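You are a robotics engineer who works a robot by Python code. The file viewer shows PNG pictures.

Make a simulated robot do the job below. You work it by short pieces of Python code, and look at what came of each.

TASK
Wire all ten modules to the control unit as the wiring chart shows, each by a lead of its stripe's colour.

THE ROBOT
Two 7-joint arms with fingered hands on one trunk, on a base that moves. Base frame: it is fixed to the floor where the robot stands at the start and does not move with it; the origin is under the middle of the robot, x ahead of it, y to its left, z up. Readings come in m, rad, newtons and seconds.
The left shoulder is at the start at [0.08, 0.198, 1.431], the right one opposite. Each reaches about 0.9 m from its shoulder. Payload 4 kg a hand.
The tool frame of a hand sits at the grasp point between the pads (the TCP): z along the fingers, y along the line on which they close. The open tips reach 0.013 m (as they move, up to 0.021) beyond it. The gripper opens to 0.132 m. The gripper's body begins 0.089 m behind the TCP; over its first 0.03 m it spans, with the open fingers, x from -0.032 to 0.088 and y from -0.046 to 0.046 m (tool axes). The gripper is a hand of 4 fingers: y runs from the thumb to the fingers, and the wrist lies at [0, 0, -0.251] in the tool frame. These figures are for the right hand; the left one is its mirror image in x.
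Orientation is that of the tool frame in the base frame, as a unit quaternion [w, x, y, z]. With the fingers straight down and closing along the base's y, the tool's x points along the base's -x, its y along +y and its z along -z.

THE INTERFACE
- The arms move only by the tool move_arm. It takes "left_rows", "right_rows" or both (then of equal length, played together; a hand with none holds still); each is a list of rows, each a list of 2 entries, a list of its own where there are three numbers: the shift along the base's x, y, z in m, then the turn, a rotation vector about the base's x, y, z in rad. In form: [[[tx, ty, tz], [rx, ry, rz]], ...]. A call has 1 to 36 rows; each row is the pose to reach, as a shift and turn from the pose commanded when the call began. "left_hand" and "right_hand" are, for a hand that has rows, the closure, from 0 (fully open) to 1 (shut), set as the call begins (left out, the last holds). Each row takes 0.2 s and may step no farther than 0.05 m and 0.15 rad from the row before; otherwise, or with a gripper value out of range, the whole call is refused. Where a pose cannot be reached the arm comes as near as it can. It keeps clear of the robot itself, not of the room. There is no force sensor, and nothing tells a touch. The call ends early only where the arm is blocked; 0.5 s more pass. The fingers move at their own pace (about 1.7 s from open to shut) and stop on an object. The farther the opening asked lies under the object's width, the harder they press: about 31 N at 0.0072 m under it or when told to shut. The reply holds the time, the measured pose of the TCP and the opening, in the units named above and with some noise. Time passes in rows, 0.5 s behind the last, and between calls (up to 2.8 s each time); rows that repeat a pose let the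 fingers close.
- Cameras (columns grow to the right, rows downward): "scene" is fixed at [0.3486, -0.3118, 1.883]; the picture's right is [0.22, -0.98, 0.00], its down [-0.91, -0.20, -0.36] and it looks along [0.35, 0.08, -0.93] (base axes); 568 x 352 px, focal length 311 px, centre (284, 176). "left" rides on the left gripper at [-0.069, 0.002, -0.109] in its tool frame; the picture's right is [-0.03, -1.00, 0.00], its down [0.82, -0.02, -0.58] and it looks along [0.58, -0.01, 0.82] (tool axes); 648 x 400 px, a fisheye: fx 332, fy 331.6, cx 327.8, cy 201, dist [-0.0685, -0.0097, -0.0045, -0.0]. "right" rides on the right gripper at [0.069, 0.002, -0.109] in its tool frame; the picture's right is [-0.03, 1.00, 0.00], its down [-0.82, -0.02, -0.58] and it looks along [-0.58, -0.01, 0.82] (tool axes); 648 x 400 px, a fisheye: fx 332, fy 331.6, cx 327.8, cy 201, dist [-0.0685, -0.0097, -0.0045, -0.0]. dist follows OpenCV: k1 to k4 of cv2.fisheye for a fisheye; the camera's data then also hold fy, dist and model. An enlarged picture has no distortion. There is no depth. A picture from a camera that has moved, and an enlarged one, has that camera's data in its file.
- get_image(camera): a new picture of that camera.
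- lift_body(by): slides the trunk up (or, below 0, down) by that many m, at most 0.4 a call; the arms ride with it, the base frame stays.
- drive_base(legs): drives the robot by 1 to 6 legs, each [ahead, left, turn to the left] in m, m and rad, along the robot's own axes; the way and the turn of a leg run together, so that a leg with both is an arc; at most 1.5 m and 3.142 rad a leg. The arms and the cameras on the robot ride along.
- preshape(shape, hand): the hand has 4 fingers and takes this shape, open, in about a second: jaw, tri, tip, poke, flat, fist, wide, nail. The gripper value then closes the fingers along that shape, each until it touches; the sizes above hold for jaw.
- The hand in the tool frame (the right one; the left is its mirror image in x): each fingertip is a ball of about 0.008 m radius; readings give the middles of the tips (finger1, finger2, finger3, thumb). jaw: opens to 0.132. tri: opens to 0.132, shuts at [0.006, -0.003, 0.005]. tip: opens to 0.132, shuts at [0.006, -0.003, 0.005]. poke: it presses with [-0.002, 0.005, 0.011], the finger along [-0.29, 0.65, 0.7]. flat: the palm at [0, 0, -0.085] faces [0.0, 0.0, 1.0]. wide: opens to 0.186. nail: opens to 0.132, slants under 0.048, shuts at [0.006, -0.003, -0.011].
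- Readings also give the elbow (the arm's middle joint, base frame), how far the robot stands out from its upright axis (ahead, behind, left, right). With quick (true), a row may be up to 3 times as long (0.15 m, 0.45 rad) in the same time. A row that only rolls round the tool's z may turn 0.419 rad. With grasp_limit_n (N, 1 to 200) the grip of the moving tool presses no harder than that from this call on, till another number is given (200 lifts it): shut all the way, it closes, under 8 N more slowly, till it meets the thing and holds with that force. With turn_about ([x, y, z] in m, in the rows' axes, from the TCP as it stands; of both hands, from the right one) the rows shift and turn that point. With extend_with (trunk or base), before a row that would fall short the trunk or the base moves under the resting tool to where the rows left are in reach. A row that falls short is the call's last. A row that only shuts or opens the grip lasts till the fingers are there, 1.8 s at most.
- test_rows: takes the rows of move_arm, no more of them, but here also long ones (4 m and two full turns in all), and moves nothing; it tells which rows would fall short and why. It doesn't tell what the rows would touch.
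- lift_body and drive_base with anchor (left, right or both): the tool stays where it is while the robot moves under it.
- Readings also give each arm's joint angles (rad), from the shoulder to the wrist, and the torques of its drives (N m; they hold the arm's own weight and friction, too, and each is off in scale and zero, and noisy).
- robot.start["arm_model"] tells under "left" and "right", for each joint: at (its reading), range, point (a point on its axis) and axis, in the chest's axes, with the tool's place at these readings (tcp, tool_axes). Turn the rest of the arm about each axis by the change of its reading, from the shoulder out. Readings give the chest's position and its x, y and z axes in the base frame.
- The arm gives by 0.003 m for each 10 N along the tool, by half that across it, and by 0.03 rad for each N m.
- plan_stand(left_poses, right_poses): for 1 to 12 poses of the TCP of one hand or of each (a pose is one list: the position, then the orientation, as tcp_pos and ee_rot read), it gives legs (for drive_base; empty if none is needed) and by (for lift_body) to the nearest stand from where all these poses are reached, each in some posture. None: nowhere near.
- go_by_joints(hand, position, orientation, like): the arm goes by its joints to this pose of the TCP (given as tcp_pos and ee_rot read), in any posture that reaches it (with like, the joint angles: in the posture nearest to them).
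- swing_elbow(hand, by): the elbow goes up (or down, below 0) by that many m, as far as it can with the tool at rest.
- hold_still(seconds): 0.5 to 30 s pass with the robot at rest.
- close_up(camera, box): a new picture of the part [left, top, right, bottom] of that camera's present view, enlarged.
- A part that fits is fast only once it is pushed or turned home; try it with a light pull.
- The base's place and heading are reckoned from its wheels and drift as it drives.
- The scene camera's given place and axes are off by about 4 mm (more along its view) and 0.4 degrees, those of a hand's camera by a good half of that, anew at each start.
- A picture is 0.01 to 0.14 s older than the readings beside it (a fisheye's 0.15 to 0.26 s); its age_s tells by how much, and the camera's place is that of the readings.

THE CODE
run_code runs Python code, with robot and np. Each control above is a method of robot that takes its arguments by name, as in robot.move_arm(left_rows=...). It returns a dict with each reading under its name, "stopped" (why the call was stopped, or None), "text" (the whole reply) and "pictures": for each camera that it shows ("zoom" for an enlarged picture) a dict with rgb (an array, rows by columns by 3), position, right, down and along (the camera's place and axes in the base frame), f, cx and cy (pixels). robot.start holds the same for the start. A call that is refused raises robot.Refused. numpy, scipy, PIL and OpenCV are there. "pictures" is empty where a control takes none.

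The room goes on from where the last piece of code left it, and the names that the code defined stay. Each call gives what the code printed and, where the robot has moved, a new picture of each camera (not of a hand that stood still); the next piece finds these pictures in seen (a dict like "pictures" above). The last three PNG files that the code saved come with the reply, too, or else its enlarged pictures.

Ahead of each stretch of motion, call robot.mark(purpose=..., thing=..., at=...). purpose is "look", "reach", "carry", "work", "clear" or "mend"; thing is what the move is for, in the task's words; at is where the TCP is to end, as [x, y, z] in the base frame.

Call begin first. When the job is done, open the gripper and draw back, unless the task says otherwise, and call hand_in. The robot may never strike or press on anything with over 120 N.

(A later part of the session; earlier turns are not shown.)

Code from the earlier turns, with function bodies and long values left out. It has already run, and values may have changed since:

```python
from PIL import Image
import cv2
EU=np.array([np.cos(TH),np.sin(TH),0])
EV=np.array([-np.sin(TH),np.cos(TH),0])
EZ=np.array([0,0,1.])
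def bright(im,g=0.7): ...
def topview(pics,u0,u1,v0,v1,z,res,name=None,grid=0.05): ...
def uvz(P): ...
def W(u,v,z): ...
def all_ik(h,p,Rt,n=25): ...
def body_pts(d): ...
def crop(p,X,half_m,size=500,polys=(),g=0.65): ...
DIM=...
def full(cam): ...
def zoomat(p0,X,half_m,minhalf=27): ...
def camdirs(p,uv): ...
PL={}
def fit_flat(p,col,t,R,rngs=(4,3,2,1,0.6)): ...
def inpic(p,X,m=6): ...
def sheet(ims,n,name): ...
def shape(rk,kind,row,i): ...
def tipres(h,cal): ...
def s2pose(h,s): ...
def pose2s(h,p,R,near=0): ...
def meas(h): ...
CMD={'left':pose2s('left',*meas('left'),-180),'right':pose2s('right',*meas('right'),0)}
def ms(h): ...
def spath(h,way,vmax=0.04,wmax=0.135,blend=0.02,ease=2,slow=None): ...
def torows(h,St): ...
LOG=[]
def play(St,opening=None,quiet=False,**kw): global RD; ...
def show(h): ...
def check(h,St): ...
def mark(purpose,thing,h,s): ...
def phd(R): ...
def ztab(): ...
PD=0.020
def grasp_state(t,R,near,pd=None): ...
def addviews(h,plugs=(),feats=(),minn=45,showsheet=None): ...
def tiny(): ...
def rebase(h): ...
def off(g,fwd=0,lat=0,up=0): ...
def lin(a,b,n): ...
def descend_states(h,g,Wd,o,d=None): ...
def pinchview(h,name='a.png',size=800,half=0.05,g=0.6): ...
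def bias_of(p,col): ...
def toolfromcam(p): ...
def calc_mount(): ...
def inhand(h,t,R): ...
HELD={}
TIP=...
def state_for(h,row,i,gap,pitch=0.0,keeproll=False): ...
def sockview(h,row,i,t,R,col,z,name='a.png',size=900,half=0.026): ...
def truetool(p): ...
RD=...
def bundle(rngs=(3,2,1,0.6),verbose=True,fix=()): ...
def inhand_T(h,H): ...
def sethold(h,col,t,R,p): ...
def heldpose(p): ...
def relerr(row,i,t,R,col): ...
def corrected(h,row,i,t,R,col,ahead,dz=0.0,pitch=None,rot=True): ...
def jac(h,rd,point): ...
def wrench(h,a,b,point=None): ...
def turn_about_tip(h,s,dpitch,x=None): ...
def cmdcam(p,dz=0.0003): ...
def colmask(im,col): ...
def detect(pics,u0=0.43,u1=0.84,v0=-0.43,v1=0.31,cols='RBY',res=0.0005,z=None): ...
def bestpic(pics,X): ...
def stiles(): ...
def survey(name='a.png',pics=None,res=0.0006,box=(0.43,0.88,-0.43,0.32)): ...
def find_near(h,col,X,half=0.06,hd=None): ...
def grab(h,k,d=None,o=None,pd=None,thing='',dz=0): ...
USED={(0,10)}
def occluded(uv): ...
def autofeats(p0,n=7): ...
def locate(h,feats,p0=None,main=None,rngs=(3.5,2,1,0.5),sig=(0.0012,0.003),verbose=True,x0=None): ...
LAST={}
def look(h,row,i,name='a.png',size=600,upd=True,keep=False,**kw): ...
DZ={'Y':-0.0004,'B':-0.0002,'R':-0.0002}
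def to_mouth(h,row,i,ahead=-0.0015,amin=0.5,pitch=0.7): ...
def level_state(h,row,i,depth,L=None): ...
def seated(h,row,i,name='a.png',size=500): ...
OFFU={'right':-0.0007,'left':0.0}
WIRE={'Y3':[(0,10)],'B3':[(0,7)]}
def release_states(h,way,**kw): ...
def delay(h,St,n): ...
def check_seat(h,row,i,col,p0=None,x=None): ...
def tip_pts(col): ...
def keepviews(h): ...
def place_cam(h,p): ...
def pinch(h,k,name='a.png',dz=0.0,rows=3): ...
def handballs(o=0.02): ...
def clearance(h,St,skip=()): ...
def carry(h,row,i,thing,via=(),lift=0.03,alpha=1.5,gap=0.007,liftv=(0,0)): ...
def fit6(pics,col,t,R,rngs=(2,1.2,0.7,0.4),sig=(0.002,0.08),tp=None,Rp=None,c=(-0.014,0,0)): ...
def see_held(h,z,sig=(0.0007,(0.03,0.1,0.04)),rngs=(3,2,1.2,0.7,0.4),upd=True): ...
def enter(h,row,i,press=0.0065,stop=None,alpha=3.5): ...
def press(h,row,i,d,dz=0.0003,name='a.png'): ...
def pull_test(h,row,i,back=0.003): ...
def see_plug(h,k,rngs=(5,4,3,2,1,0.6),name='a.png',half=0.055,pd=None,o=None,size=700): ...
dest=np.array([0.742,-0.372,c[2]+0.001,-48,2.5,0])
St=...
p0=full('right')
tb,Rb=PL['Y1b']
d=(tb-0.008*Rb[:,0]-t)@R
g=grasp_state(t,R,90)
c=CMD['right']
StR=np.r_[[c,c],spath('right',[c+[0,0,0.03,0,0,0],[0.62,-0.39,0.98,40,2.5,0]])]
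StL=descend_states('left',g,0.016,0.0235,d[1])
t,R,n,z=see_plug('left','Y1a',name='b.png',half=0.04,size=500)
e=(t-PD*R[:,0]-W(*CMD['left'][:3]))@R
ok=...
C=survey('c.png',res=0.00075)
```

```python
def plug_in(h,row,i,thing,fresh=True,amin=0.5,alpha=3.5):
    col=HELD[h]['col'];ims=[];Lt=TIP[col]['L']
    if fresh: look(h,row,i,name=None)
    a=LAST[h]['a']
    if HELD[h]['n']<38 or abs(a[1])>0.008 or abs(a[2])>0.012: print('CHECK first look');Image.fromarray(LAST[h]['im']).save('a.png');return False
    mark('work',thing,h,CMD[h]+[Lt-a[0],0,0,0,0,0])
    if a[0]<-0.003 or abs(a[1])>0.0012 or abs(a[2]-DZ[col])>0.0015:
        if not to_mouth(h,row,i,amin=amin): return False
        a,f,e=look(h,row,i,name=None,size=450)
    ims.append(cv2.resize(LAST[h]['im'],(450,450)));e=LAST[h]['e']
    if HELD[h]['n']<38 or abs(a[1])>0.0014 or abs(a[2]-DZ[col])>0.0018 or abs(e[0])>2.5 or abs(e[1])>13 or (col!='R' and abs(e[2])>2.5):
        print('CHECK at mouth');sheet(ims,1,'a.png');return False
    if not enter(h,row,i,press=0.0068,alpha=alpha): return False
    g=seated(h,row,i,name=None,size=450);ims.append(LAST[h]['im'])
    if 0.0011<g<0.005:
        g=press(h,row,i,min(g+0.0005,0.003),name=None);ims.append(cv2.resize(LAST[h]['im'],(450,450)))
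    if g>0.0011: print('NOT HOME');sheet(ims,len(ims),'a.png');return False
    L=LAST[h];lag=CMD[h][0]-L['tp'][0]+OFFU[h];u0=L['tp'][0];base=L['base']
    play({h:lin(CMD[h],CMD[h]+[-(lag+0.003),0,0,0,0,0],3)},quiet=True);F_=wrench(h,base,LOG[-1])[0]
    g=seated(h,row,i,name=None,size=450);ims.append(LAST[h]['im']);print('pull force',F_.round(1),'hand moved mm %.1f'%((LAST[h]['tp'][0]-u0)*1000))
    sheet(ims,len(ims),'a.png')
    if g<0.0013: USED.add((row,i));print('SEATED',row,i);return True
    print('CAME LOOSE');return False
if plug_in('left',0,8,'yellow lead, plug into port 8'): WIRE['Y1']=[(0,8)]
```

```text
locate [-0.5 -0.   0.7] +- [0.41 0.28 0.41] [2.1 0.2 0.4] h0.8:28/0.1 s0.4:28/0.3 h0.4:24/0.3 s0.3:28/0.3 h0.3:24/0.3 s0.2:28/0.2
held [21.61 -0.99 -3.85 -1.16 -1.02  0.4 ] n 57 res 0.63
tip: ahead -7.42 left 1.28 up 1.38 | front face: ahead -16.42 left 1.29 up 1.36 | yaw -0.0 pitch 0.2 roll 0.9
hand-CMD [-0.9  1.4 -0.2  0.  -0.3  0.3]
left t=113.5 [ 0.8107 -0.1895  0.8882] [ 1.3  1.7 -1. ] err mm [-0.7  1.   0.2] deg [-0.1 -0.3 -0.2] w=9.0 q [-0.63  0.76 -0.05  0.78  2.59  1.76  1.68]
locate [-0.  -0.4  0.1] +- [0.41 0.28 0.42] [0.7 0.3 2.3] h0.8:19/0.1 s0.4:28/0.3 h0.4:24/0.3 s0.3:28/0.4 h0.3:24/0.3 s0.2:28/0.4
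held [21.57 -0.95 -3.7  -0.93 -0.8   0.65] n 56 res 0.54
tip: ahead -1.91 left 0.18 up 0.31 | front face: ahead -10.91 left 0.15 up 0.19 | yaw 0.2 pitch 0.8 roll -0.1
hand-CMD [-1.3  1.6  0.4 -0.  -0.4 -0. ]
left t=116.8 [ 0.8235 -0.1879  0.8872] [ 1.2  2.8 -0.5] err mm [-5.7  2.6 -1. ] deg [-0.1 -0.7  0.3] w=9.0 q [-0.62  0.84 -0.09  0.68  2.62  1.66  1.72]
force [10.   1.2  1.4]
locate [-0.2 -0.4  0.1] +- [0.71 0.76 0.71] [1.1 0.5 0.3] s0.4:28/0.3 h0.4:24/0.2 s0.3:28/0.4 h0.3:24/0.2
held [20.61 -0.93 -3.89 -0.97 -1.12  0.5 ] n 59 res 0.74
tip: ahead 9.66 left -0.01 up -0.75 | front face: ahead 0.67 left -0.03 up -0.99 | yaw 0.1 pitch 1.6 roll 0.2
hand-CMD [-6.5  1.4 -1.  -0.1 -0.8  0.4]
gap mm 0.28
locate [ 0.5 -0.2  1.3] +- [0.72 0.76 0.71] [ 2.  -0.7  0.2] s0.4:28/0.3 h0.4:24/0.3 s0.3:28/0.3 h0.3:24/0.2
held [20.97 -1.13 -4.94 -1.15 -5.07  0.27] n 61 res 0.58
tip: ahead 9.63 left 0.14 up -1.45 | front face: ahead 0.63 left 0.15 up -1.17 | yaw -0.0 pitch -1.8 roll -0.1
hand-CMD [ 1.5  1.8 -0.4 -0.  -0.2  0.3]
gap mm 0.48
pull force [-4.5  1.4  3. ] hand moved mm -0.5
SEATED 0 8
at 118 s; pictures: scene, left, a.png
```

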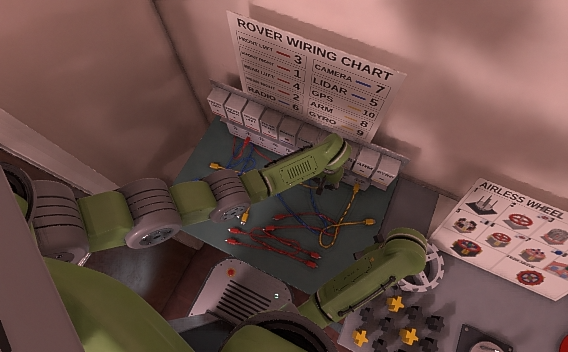

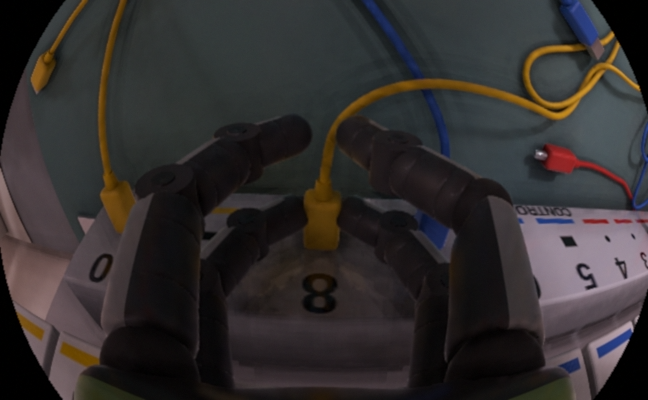

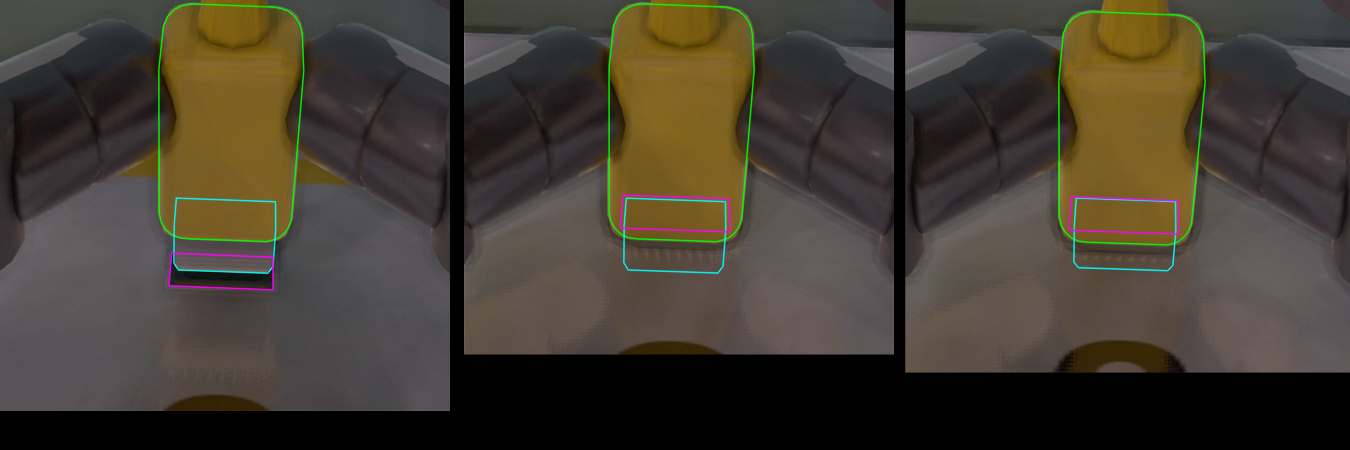

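```python
StL=release_states('left',[[0.75,-0.08,0.965,-30,2.5,0],[0.66,0.17,0.98,-150,2,0]]);print(len(StL),clearance('left',StL[6:]),check('left',StL)[:22])
mark('clear','yellow lead in port 8','left',StL[-1])
play({'left':StL},{'left':0.0235})
C=survey('c.png')
```

```text
25 (0.0535, 'rack', 0, 4) every row is in reach

left t=124.2 [0.6595 0.17   0.9804] [-150.3    1.9    0.2] err mm [-0.5 -0.   0.4] deg [-0.3 -0.1  0.2] w=23.4 q [ 0.13 -0.52  1.18  1.25  2.17  2.5  -2.16]
0 R [0.8474 0.1366] 4 n 17 area 223
1 R [ 0.8054 -0.0533] -91 n 51 area 490
2 R [ 0.6243 -0.0866] 126 n 77 area 441
3 R [ 0.5774 -0.0757] 123 n 56 area 422
4 R [ 0.5699 -0.2717] -86 n 55 area 450
5 R [ 0.5389 -0.2722] -87 n 56 area 429
6 R [0.5223 0.0299] 106 n 60 area 430
7 R [0.488  0.0216] 104 n 52 area 428
8 B [ 0.8496 -0.1343] 1 n 42 area 211
9 B [ 0.7182 -0.0388] 55 n 65 area 480
10 B [0.6077 0.1429] -177 n 70 area 517
11 B [0.6078 0.1029] 173 n 64 area 511
12 B [0.6088 0.2336] 141 n 82 area 566
13 B [0.5883 0.2081] 142 n 85 area 566
14 Y [ 0.8475 -0.1888] -4 n 28 area 223
15 Y [ 0.8473 -0.2983] 0 n 29 area 230
16 Y [ 0.7542 -0.3905] -60 n 50 area 548
17 Y [0.6983 0.2018] 104 n 27 area 417
18 Y [0.5802 0.0297] 173 n 72 area 529
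19 Y [0.5681 0.0039] -172 n 56 area 525
at 124 s; pictures: scene, left, c.png
```

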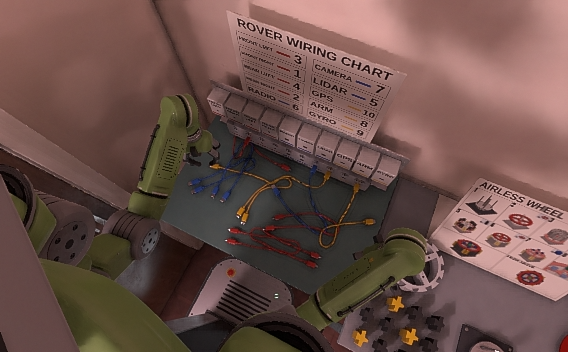

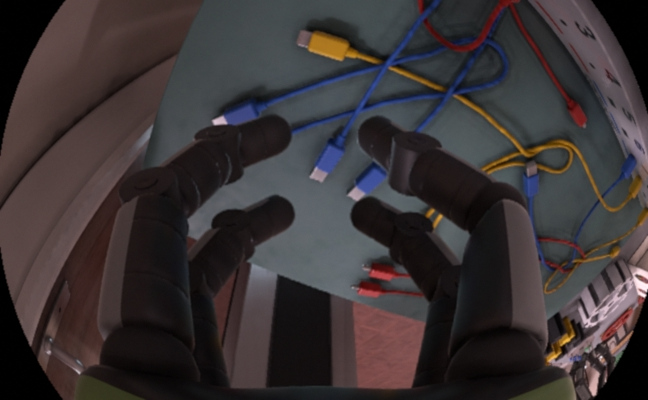

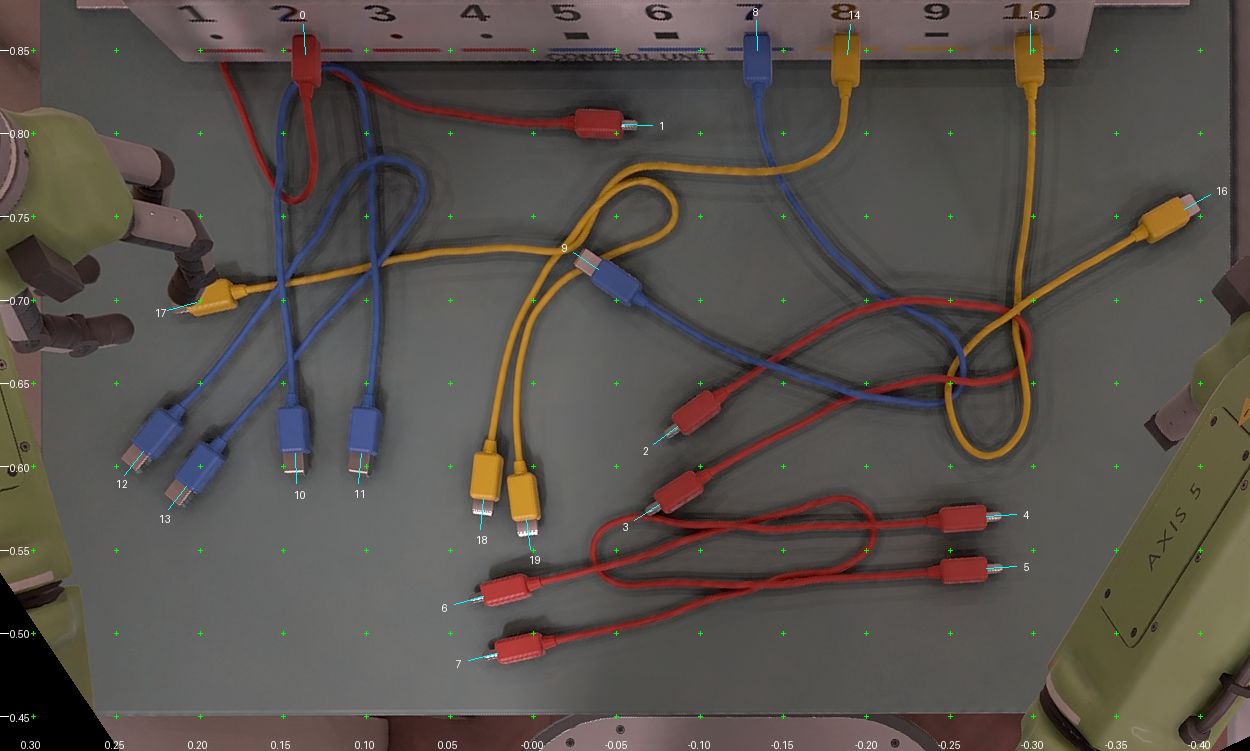

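```python
for k,j in dict(R1a=1,R4a=2,R4b=3,R3a=4,R3b=5,R2a=6,R2b=7,B3b=9,B2a=10,B2b=11,B1a=12,B1b=13,Y3a=16,Y1b=17,Y2a=18,Y2b=19).items(): PL[k]=(C[j]['t'],C[j]['R'])
print(check('left',spath('left',[[0.6,0.0,0.9,-172,1,0],[0.7,-0.2,0.92,-60,1,0],[0.80,-0.242,0.889,0,1,0],[0.83,-0.242,0.889,0,3,0]])))
def best_ik(h,s,zc,base=(0.2505,-0.058)):
    p,R=s2pose(h,s);B=np.array([EU,EV,EZ]);o=[x for x in all_ik(h,B@p-np.array([base[0]+0.004,base[1],zc]),B@R,41) if x[1][5]>0]
    return np.round(max(o,key=lambda x:x[0])[1],2) if o else None
for zc in(1.43,1.37,1.34,1.31):
    print(zc)
    for nm,h,s in(('p9','left',[0.825,-0.242,0.889,0,1,0]),('Y2b','left',[0.588,0.007,0.85,-172,0,0]),('Y1b','right',[0.70,0.185,0.85,102,1,0]),('GPS','right',[0.825,-0.22,0.994,0,1,0]),('GPSpre','right',[0.74,-0.3,1.0,0,1,0]),('B2','left',[0.627,0.10,0.85,-186,1,0]),('RADIO','left',[0.825,-0.028,0.994,0,1,0]),('FL','left',[0.80,0.228,0.994,0,1,0])):
        print('  ',nm,best_ik(h,np.array(s),zc))
tiny()
```

```text
left hand would fall short: row 29, 30 (row 29: the arm is stretched; short by 0.016 m and 0.052 rad; the last pose is in reach with the trunk moved by -0.05 m; with extend_with the robot looks for a place from which the rows are in reach)
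left fingertips at the last pose, as now bent (base frame): [[0.717, -0.428, 0.887], [0.752, -0.436, 0.889], [0.761, -0.397, 0.889], [0.726, -0.389, 0.886]]
1.43
   p9 None
   Y2b [-0.45 -0.13  0.02  1.84  2.39  2.15 -1.73]
   Y1b [-0.84  1.01 -0.19  0.38  2.76  1.4   0.23]
   GPS [-0.07  0.04  0.97  0.83  2.3   2.3   0.8 ]
   GPSpre [ 0.12 -0.38  1.24  1.05  2.23  2.41  0.54]
   B2 [-0.13 -0.11  0.07  1.76  2.38  2.17 -2.3 ]
   RADIO [-0.34  0.2   0.81  0.81  2.31  2.28  1.09]
   FL [ 0.19 -0.07  1.08  0.83  2.3   2.3   0.54]
1.37
   p9 [-0.68  1.17 -0.19  0.39  2.65  1.62  1.77]
   Y2b [-0.45 -0.47  0.71  1.58  2.3   2.3  -1.82]
   Y1b [-0.84  0.81 -0.14  0.88  2.56  1.88  0.03]
   GPS [-0.07  0.01  1.24  0.67  2.21  2.43  0.71]
   GPSpre [ 0.12 -0.41  1.45  0.97  2.06  2.62  0.37]
   B2 [-0.13 -0.44  0.76  1.49  2.3   2.3  -2.38]
   RADIO [-0.34  0.16  1.13  0.59  2.25  2.37  1.02]
   FL [ 0.19 -0.09  1.29  0.73  2.18  2.47  0.41]
1.34
   p9 [-0.68  1.03 -0.08  0.61  2.53  1.87  1.66]
   Y2b [-0.45 -0.63  1.02  1.43  2.29  2.31 -1.83]
   Y1b [-0.84  0.75 -0.03  0.94  2.48  2.02 -0.04]
   GPS [-0.07  0.01  1.34  0.59  2.16  2.5   0.66]
   GPSpre [ 0.12 -0.42  1.55  0.91  1.96  2.74  0.27]
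   B2 [-0.13 -0.6   1.08  1.33  2.3   2.31 -2.39]
   RADIO [-0.34  0.17  1.24  0.51  2.2   2.43  0.98]
   FL [ 0.19 -0.08  1.39  0.65  2.12  2.55  0.35]
1.31
   p9 [-0.68  0.99 -0.03  0.71  2.45  2.03  1.57]
   Y2b [-0.45 -0.7   1.18  1.39  2.24  2.39 -1.89]
   Y1b [-0.84  0.73  0.02  1.    2.4   2.16 -0.12]
   GPS [-0.07  0.04  1.39  0.56  2.06  2.62  0.56]
   GPSpre None
   B2 [-0.13 -0.64  1.18  1.33  2.22  2.42 -2.47]
   RADIO [-0.34  0.2   1.29  0.47  2.12  2.53  0.9 ]
   FL [ 0.19 -0.05  1.45  0.63  2.01  2.68  0.24]
at 124 s; pictures: scene
```

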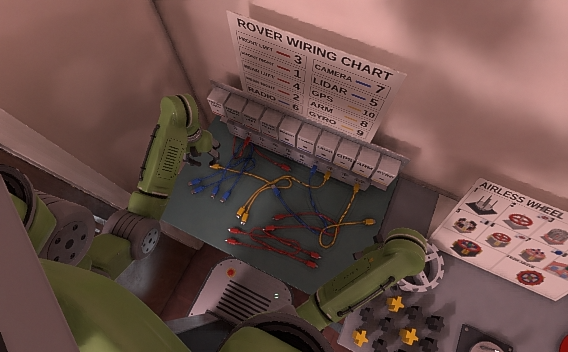

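```python
g=grasp_state(*PL['Y2b'],-170);g[4]=0
StL=spath('left',[off(g,0,0,0.115)]);StR=spath('right',[[0.62,-0.375,1.0,-30,2.5,0]])
print(len(StL),len(StR),check('left',StL)[:22],check('right',StR)[:22])
mark('reach','yellow lead, plug for port 9','left',g)
play({'left':StL,'right':StR},{'left':0.040})
z0=RD['chest position'][2];tr0=RD['trunk travel left (down, up)']
RD=robot.lift_body(by=-0.07);print(RD['stopped'],z0,RD['chest position'],tr0,RD['trunk travel left (down, up)'])
for h in CMD: CMD[h][2]-=0.07;show(h)
t,R,n,z=see_plug('left','Y2b',o=0.04)
ta,Ra,n,e=fit_flat(z,'Y',*PL['Y2a']);PL['Y2a']=(ta,Ra);print(n,[np.round((ta-x*Ra[:,0]-t)@R*1000,1) for x in(0,0.008,0.028)])
```

```text
7 11 every row is in reach
 every row is in reach

left t=127.4 [0.5871 0.0066 0.9649] [-172.1    0.1    0.2] err mm [-0.9 -0.  -0.2] deg [0.2 0.1 0.2] w=39.1 q [-0.46 -0.64  1.04  1.49  2.21  2.43 -1.91]
right t=127.4 [ 0.6189 -0.3728  0.9995] [-29.8   2.5  -0.4] err mm [-1.1  2.2 -0.5] deg [ 0.2 -0.  -0.4] w=24.3 q [ 0.38 -0.65  0.99  1.68  2.04  2.63  0.62]
None 1.4322 [0.2372, -0.1101, 1.3622] [-0.84, 0.0] [-0.77, 0.07]
left t=128.8 [0.5882 0.0059 0.8953] [-172.1    0.1    0.2] err mm [ 0.3 -0.7  0.2] deg [0.2 0.1 0.2] w=39.1 q [-0.45 -0.62  1.02  1.52  2.19  2.46 -1.93]
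right t=128.8 [ 0.6191 -0.3734  0.9297] [-29.8   2.5  -0.4] err mm [-0.9  1.6 -0.3] deg [ 0.2 -0.  -0.4] w=24.3 q [ 0.38 -0.65  1.    1.68  2.04  2.63  0.62]
Y2b left [0.568  0.0052] hd -172.9 moved [-0.1  1.3] n 86 res 0.08 | free dz -2.3 ypr [ 0.3 -4.4  0.5] 88
88 [array([-15.6, -23.8,   0. ]), array([-23.4, -21.8,   0. ]), array([-42.8, -17. ,   0. ])]
at 129 s; pictures: scene, right, left, a.png
```

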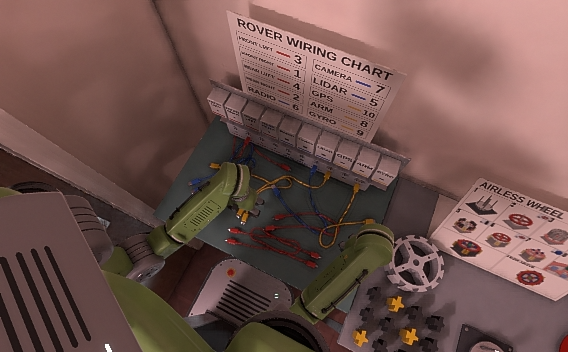

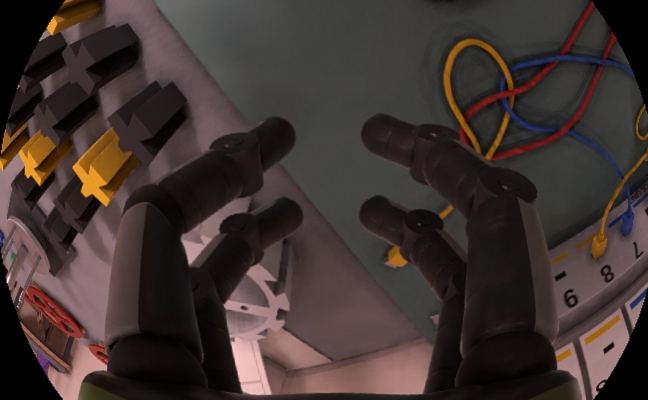

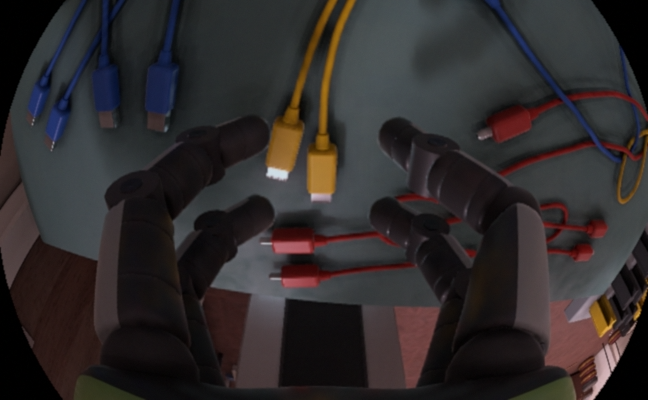

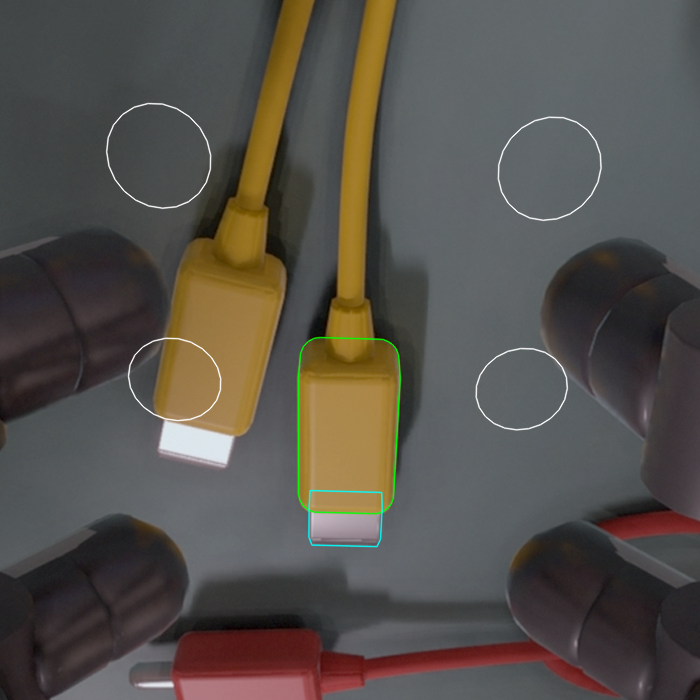

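```python
g=grasp_state(*PL['Y2b'],-170);g[4]=0;g[2]-=0.0004;b=0.0284
A=off(g,-0.009,-0.0115+b,0.0091);B=off(g,-0.009,-0.0415+b,0.0091)
S=list(spath('left',[off(A,0,0,0.012),A],vmax=0.018,blend=0.005,ease=0,slow=(0.008,0.004)))+lin(A,B,4)+[off(B,0,0,0.003),off(g,-0.003,-0.002,0.011),off(g,0,0,0.005),g]
play({'left':S})
t,R,n,z=see_plug('left','Y2b',o=0.04);e=(t-PD*R[:,0]-W(*CMD['left'][:3]))@R;print('plug from pinch',e*1000,wrench('left',LOG[-2],LOG[-1])[0])
```

```text
left t=131.7 [0.5863 0.0072 0.8504] [-172.7   -0.     0.1] err mm [-1.5 -0.5  0.7] deg [ 0.2 -0.   0.1] w=39.1 q [-0.45 -0.56  0.85  1.52  2.32  2.27 -1.81]
Y2b left [0.5645 0.0099] hd -174.7 moved [-3.4  4.7] n 89 res 0.04 | free dz -0.8 ypr [ 0.1 -0.6  0.5] 90
plug from pinch [ 2.9763 -4.3741 -3.1   ] [ 0.1476 -0.4909 -0.2618]
at 132 s; pictures: scene, left, a.png
```

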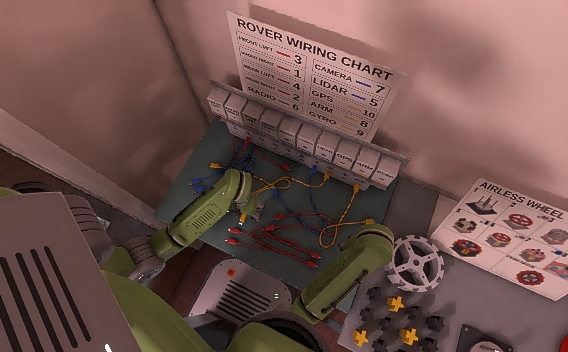

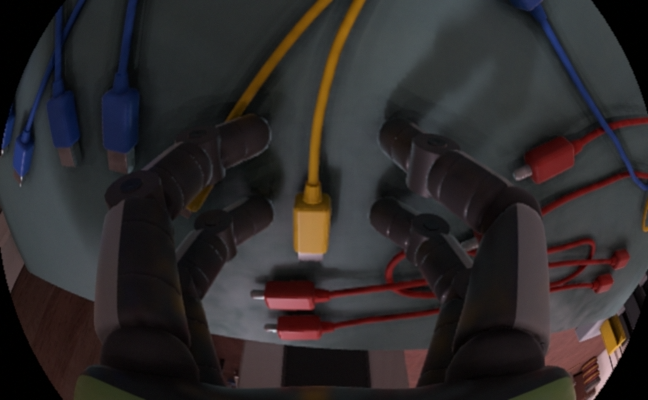

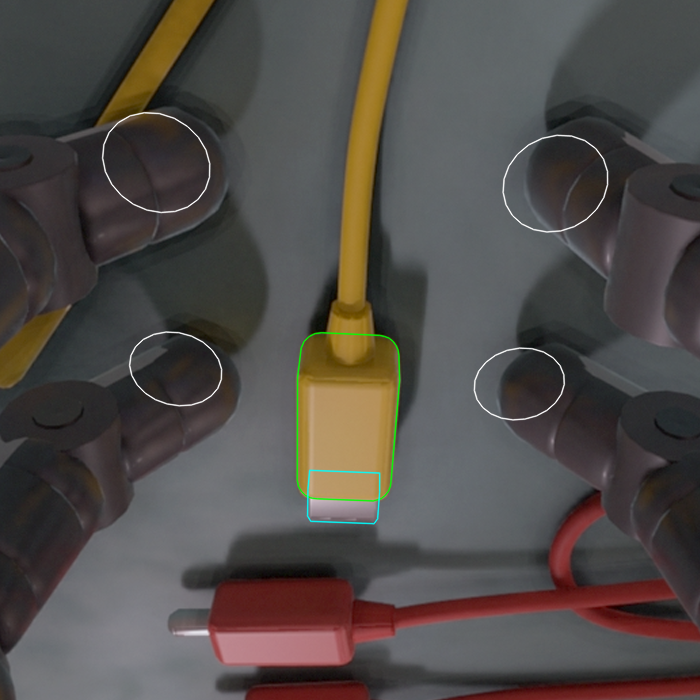

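```python
def recentre(h,k,pd=None,lat=1.0):
    t,R=PL[k];g=grasp_state(t,R,CMD[h][3],pd);s=CMD[h].copy();s[3]=g[3];d=(W(*g[:3])-W(*s[:3]))@R;s=off(s,d[0],lat*d[1],0);return play({h:[s]},quiet=True)
recentre('left','Y2b',lat=0.7)
pinch('left','Y2b',name='b.png')
ih=inhand_T('left',HELD['left'])
if 15<ih[0]<23.5 and ih[2]>-7:
    ok=carry('left',0,9,'yellow lead, plug to port 9',via=[[0.615,-0.07,0.905,-135,1,0],[0.68,-0.175,0.915,-70,1,0],[0.745,-0.235,0.905,-15,1.5,0]],lift=0.035)
    if ok: look('left',0,9)
```

```text
left t=135.3 [0.5829 0.0103 0.8499] [-174.7    0.1    0.1] err mm [-1.7 -0.2  0.2] deg [-0.   0.1  0.1] w=7.5 q [-0.45 -0.58  0.86  1.52  2.32  2.27 -1.85]
[[-0.0182, 0.0122, 0.0046], [0.0181, 0.0142, 0.0052], [0.018, -0.0146, 0.0065], [-0.0184, -0.0117, 0.0059]]
flat [19.1  -0.41 -3.45  0.49 -0.08 -0.16] 72
held [19.55 -0.39 -4.09  0.69 -0.81 -0.1 ] n 64 res 0.56
rows 27 clearance (0.006, (0, 8), 26, 2)
left t=141.8 [ 0.8055 -0.2427  0.8891] [-0.7  1.2  0.3] err mm [-1.3 -1.6  0.3] deg [-0.2 -0.3  0.1] w=8.0 q [-0.71  0.9  -0.07  0.77  2.5   1.93  1.64]
locate [-0.7 -0.9 -1.2] +- [0.42 0.25 0.38] [1.1 1.7 0.9] h0.9:28/0.1 s0.5:28/0.2 h0.5:28/0.3 s0.4:28/0.4 h0.4:24/0.2 s0.3:28/0.2 h0.3:24/0.3
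held [20.09 -0.69 -3.16 -0.12  1.44 -0.25] n 62 res 0.44
tip: ahead -8.13 left -2.15 up 0.61 | front face: ahead -17.12 left -1.99 up 0.19 | yaw -1.0 pitch 2.7 roll 0.1
hand-CMD [-1.1 -1.6 -0.7 -0.2 -0.3  0.2]
at 142 s; pictures: scene, left, b.png, a.png
```

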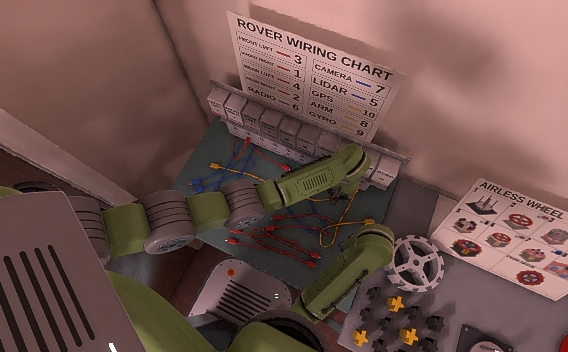

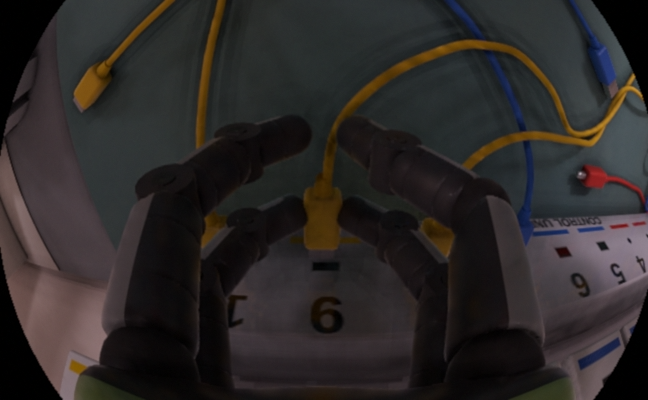

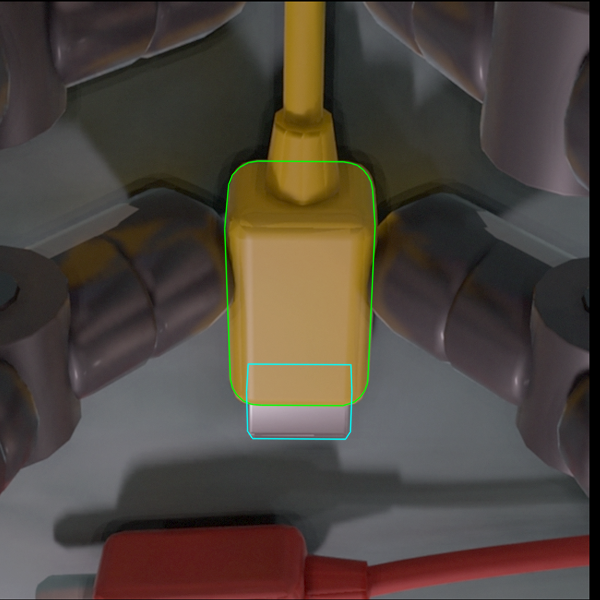

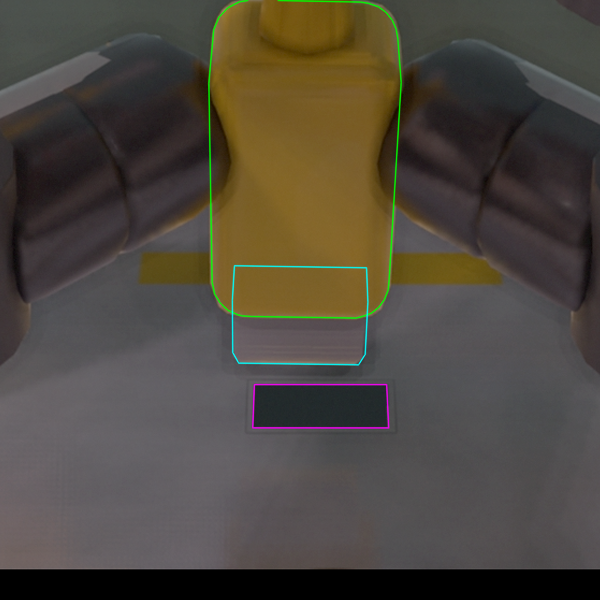

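```python
import inspect
if plug_in('left',0,9,'yellow lead, plug into port 9'): WIRE['Y2']=[(0,9)]
print(WIRE)
```

```text
locate [-0.7 -0.9 -1.2] +- [0.41 0.24 0.38] [1.1 1.7 0.9] h0.9:28/0.1 s0.5:28/0.2 h0.5:28/0.3 s0.4:28/0.3 h0.4:24/0.2 s0.3:28/0.2 h0.3:24/0.3
held [20.14 -0.74 -3.25 -0.27  1.33 -0.48] n 64 res 0.48
tip: ahead -8.06 left -2.20 up 0.52 | front face: ahead -17.05 left -2.02 up 0.11 | yaw -1.2 pitch 2.6 roll -0.1
hand-CMD [-1.1 -1.6 -0.6 -0.2 -0.3  0.2]
left t=142.9 [ 0.8142 -0.2403  0.8894] [0.4 0.4 0.5] err mm [ 0.8 -0.9  1. ] deg [-0.2 -0.1  0.2] w=8.0 q [-0.7   0.97 -0.1   0.68  2.53  1.88  1.67]
locate [-1.2  0.3 -0.4] +- [0.4  0.24 0.37] [1.1 1.8 1.7] h0.9:18/0.1 s0.5:28/0.2 h0.5:28/0.2 s0.4:28/0.4 h0.4:24/0.3 s0.3:28/0.2 h0.3:24/0.2
held [20.16 -0.88 -3.21 -0.31  1.41 -0.19] n 60 res 0.66
tip: ahead -2.16 left 1.09 up -0.09 | front face: ahead -11.15 left 1.12 up -0.34 | yaw -0.2 pitch 1.6 roll 0.4
hand-CMD [-1.8 -0.3 -0.4 -0.3 -0.3  0.3]
left t=144.9 [ 0.8252 -0.2428  0.8878] [0.8 2.7 0.3] err mm [-6.2 -2.2 -1.5] deg [ 0.1 -0.8  0. ] w=7.6 q [-0.69  1.02 -0.13  0.62  2.55  1.78  1.72]
force [10.1  0.9  0.9]
locate [1.1 0.3 0.6] +- [0.28 0.51 0.29] [1.9 1.2 2.8] s1.10:19/0.2 h1.10:28/0.3 s0.5:28/0.3 h0.5:28/0.7 s0.4:28/0.4 h0.4:24/0.2
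held [19.17 -0.71 -4.75 -0.29 -2.96 -0.6 ] n 56 res 1.28
tip: ahead 10.30 left 0.46 up -1.91 | front face: ahead 1.30 left 0.41 up -1.84 | yaw 0.3 pitch -0.4 roll -0.2
hand-CMD [-6.6 -0.2 -2.   0.1 -1.   0.1]
gap mm 0.45
locate [0.2 0.  1. ] +- [0.27 0.51 0.3 ] [-0.   0.3  2.9] s1.10:18/0.2 h1.10:22/0.1 s0.5:28/0.2 h0.5:28/0.2 s0.4:28/0.3 h0.4:24/0.2
held [19.42 -1.32 -5.21 -0.76 -5.84 -0.5 ] n 63 res 0.71
tip: ahead 9.41 left 0.08 up -1.53 | front face: ahead 0.42 left 0.12 up -1.09 | yaw -0.2 pitch -2.8 roll -0.2
hand-CMD [ 0.8  0.2 -1.   0.1 -0.5  0. ]
gap mm 0.62
pull force [-2.7  2.   2.6] hand moved mm -1.2
SEATED 0 9
{'Y3': [(0, 10)], 'B3': [(0, 7)], 'R1': [(0, 2)], 'Y1': [(0, 8)], 'Y2': [(0, 9)]}
at 146 s; pictures: scene, left, a.png
```

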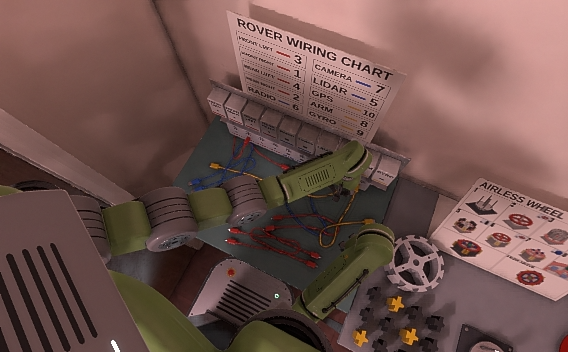

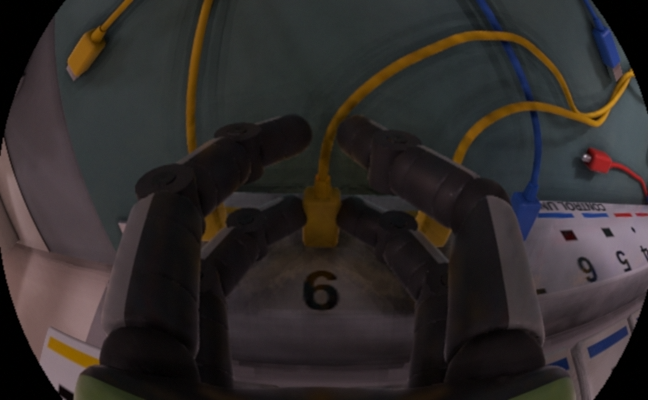

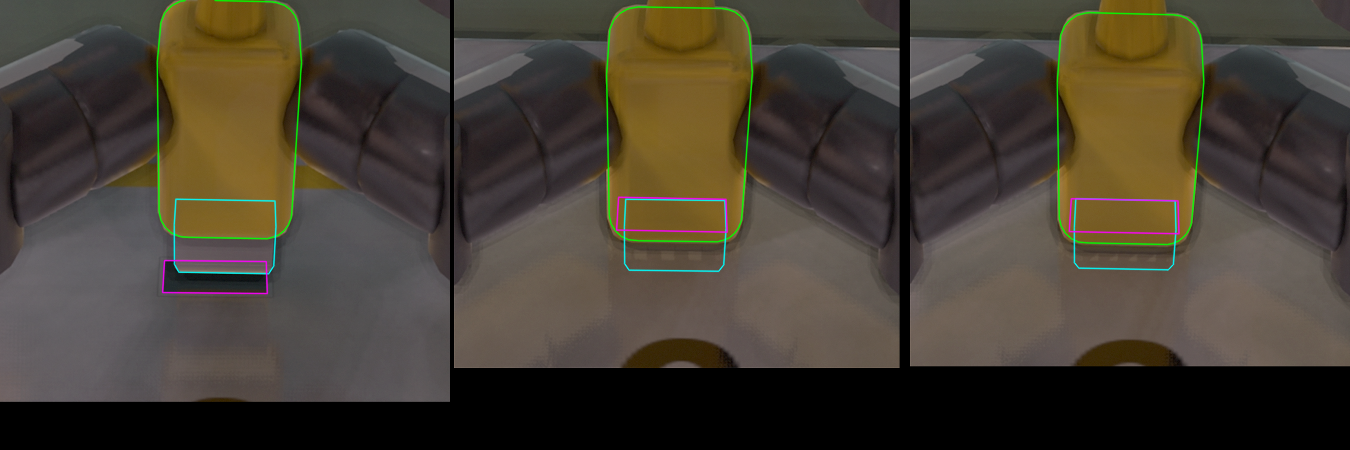

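```python
p0=full('left')
pics=[cmdcam(zoomat(cmdcam(p0),W(u,v,0.845),0.06)) for u,v in [(0.79,-0.04),(0.72,-0.05),(0.76,-0.38),(0.72,-0.17),(0.72,-0.3)]]
im1=topview(pics,0.62,0.85,-0.44,0.08,ztab()+0.004,0.0005,'a.png')
C=survey('b.png')
```

```text
0 R [0.8528 0.1366] 2 n 35 area 210
1 R [ 0.8056 -0.0528] -91 n 44 area 393
2 R [ 0.6207 -0.083 ] 124 n 77 area 440
3 R [ 0.5773 -0.0758] 123 n 69 area 444
4 R [ 0.5699 -0.2716] -86 n 57 area 439
5 R [ 0.5389 -0.2722] -87 n 54 area 424
6 R [0.5222 0.0299] 107 n 48 area 432
7 R [0.4878 0.0218] 105 n 48 area 429
8 B [0.609  0.2337] 140 n 81 area 554
9 B [0.5941 0.214 ] 130 n 34 area 403
10 Y [ 0.7544 -0.3891] -62 n 44 area 482
11 Y [0.6987 0.2075] 104 n 50 area 613
at 146 s; pictures: a.png, b.png
```

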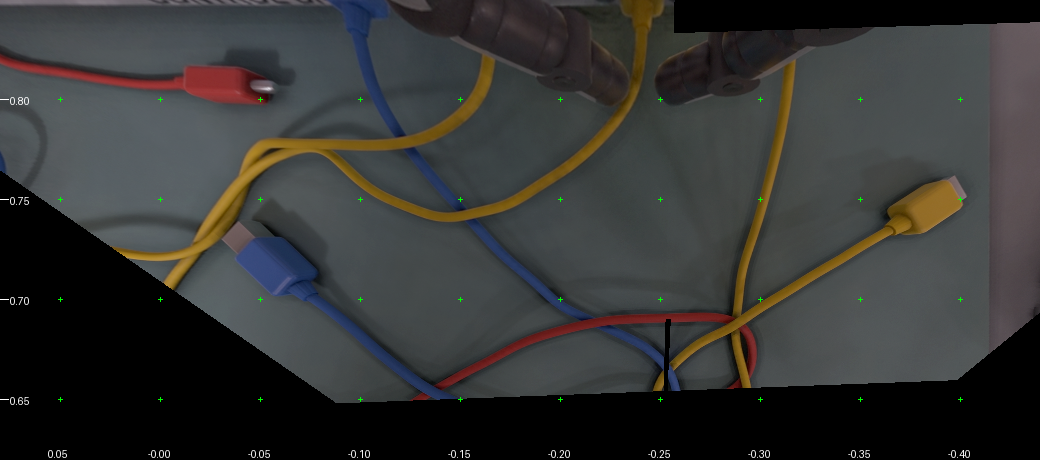

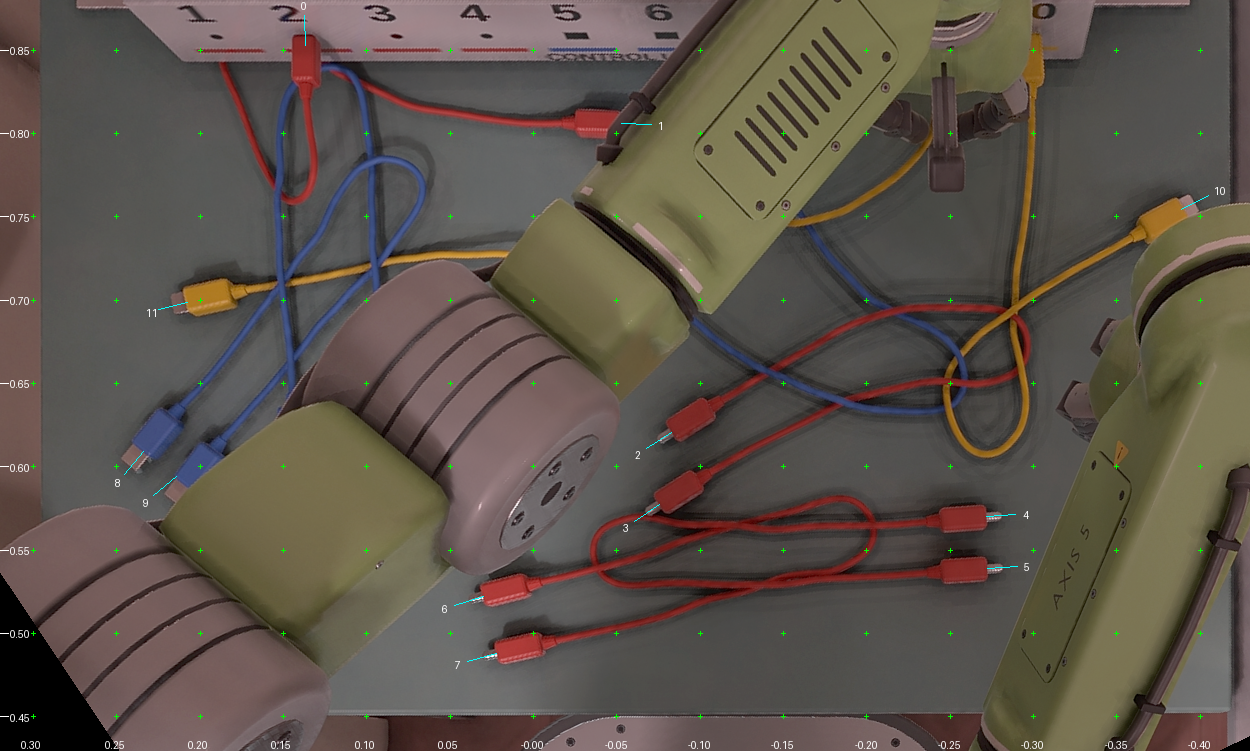

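```python
PL['R1a']=(C[1]['t'],C[1]['R']);PL['Y3a']=(C[10]['t'],C[10]['R'])
see_plug('left','R1a',name='a.png',size=500);see_plug('left','Y3a',name='b.png',size=500)
print([k for k in RD.keys()])
E=np.array([uvz(np.array(l['left_elbow'])) for l in LOG if 'left_elbow' in l]);print(E.max(0),E[-1])
t,R=PL['R1a'];Pc=uvz(t-0.017*R[:,0]);print(Pc)
pre=np.array([Pc[0]+0.016,Pc[1],0.885,0,2.5,0])
SL=release_states('left',[np.array([0.80,-0.07,0.928,0,2.5,0]),pre],vmax=0.035)
print(len(SL),check('left',SL),clearance('left',SL[4:]))
g=grasp_state(*PL['Y3a'],CMD['right'][3]);SR=delay('right',spath('right',[off(g,-0.01,0,0.06),off(g,0,0,0.04)],vmax=0.03),6)
print(g,len(SR),check('right',SR),clearance('right',SR))
n=max(len(SL),len(SR));print([round(np.linalg.norm(SL[min(k,len(SL)-1)][:2]-SR[min(k,len(SR)-1)][:2]),3) for k in range(n)])
```

```text
R1a left [ 0.8057 -0.0514] hd -91.3 moved [0.1 1.4] n 78 res 0.09 | free dz 0.3 ypr [ 0.4  1.1 -0.4] 87
Y3a left [ 0.7531 -0.3906] hd -58.0 moved [-1.3 -1.5] n 59 res 0.12 | free dz 1.4 ypr [-1.3  6.8  1.8] 88
['stopped', 'text', 'time', 'left_tcp_pos', 'left_ee_rot', 'left_width', 'left_shape', 'left_fingertips', 'left_joint angles', 'left_joint torques', 'left_elbow', 'right_tcp_pos', 'right_ee_rot', 'right_width', 'right_shape', 'right_fingertips', 'right_joint angles', 'right_joint torques', 'right_elbow', "left joints allow a turn about the tool's z of", 'trunk travel left (down, up)', 'robot x, y, heading', 'stands out', 'chest position', 'chest axes', 'pictures']
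[0.5604 0.1615 1.2196] [ 0.5531 -0.0438  1.1832]
[ 0.8061 -0.0344  0.8466]
12 every row is in reach
left fingertips at the last pose, as now bent (base frame): [[0.756, -0.217, 0.884], [0.791, -0.226, 0.884], [0.797, -0.2, 0.885], [0.762, -0.194, 0.883]] (0.0048, 'rack', 7, 32)
[  0.7425  -0.3736   0.8501 -57.9876   2.5      0.    ] 13 every row is in reach
right fingertips at the last pose, as now bent (base frame): [[0.649, -0.484, 0.889], [0.662, -0.518, 0.891], [0.624, -0.531, 0.891], [0.612, -0.498, 0.889]] (0.0497, (0, 10), 12, 18)
[np.float64(0.243), np.float64(0.243), np.float64(0.239), np.float64(0.231), np.float64(0.245), np.float64(0.268), np.float64(0.285), np.float64(0.3), np.float64(0.316), np.float64(0.331), np.float64(0.338), np.float64(0.346), np.float64(0.348)]
at 146 s; pictures: scene, a.png, b.png
```

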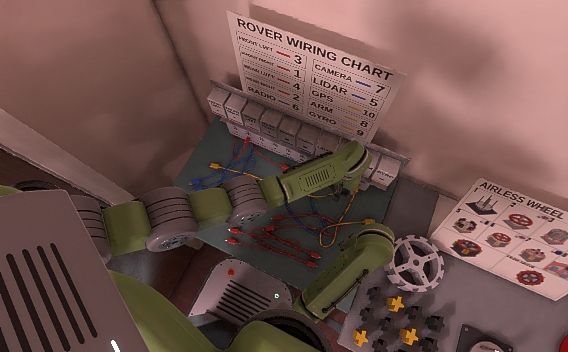

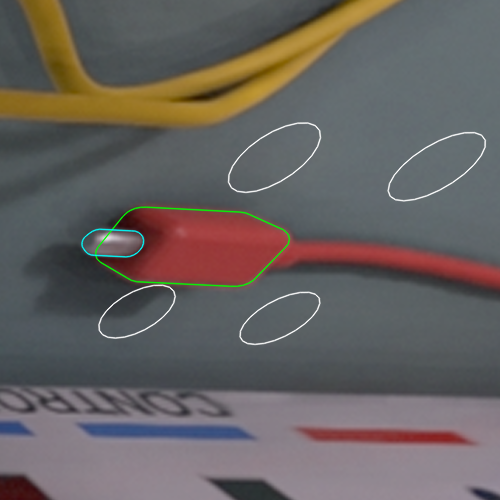

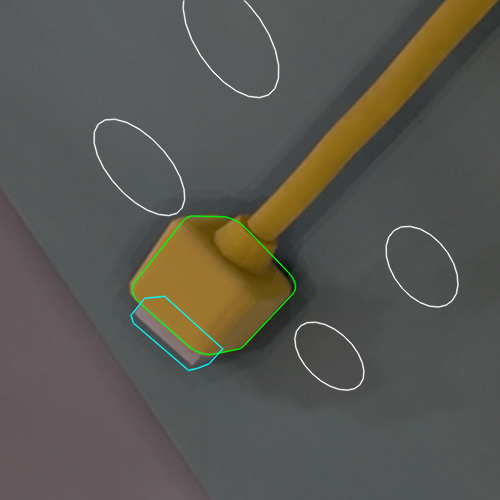

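```python
mark('reach','red lead lying against the rack (left hand); yellow lead for GPS (right hand)','left',pre)
play({'left':SL,'right':SR},{'left':0.0235,'right':0.0235})
see_plug('right','Y3a',name='b.png',size=500)
t,R,n,z=see_plug('left','R1a',name=None)
Pc=uvz(t-0.017*R[:,0]);print(Pc)
a=np.linspace(0,2*np.pi,24);polys=[(t+body_pts(DIM['R'])@R.T,(0,255,0),True)]
for du in (0.0178,-0.0182):
    for dv in (0.012,-0.012): polys.append((np.array([W(Pc[0]+du+0.008*np.cos(x),Pc[1]+dv+0.008*np.sin(x),0.845) for x in a]),(255,255,255),False))
Image.fromarray(crop(z,t-0.02*R[:,0],0.055,700,polys)).save('a.png')
```

```text
left t=149.9 [ 0.8204 -0.035   0.8847] [0.1 2.4 0. ] err mm [-1.7 -0.6 -0.3] deg [ 0.1 -0.1  0. ] w=22.0 q [-0.37  0.37  0.22  1.28  2.28  2.31  1.09]
right t=149.9 [ 0.7422 -0.3722  0.8904] [-57.9   2.5   0.1] err mm [-0.3  1.4  0.3] deg [ 0.1 -0.   0.1] w=24.3 q [ 0.23 -0.06  0.57  1.44  2.14  2.48  1.36]
Y3a right [ 0.7541 -0.3913] hd -59.8 moved [ 1.  -0.7] n 72 res 0.12 | free dz 1.7 ypr [ 0.1 10.   0.2] 90
R1a left [ 0.807  -0.0535] hd -92.1 moved [ 1.3 -2.1] n 74 res 0.03 | free dz 0.4 ypr [ 0.4  0.8 -0.3] 74
[ 0.8076 -0.0365  0.8466]
at 150 s; pictures: scene, right, left, b.png, a.png
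```

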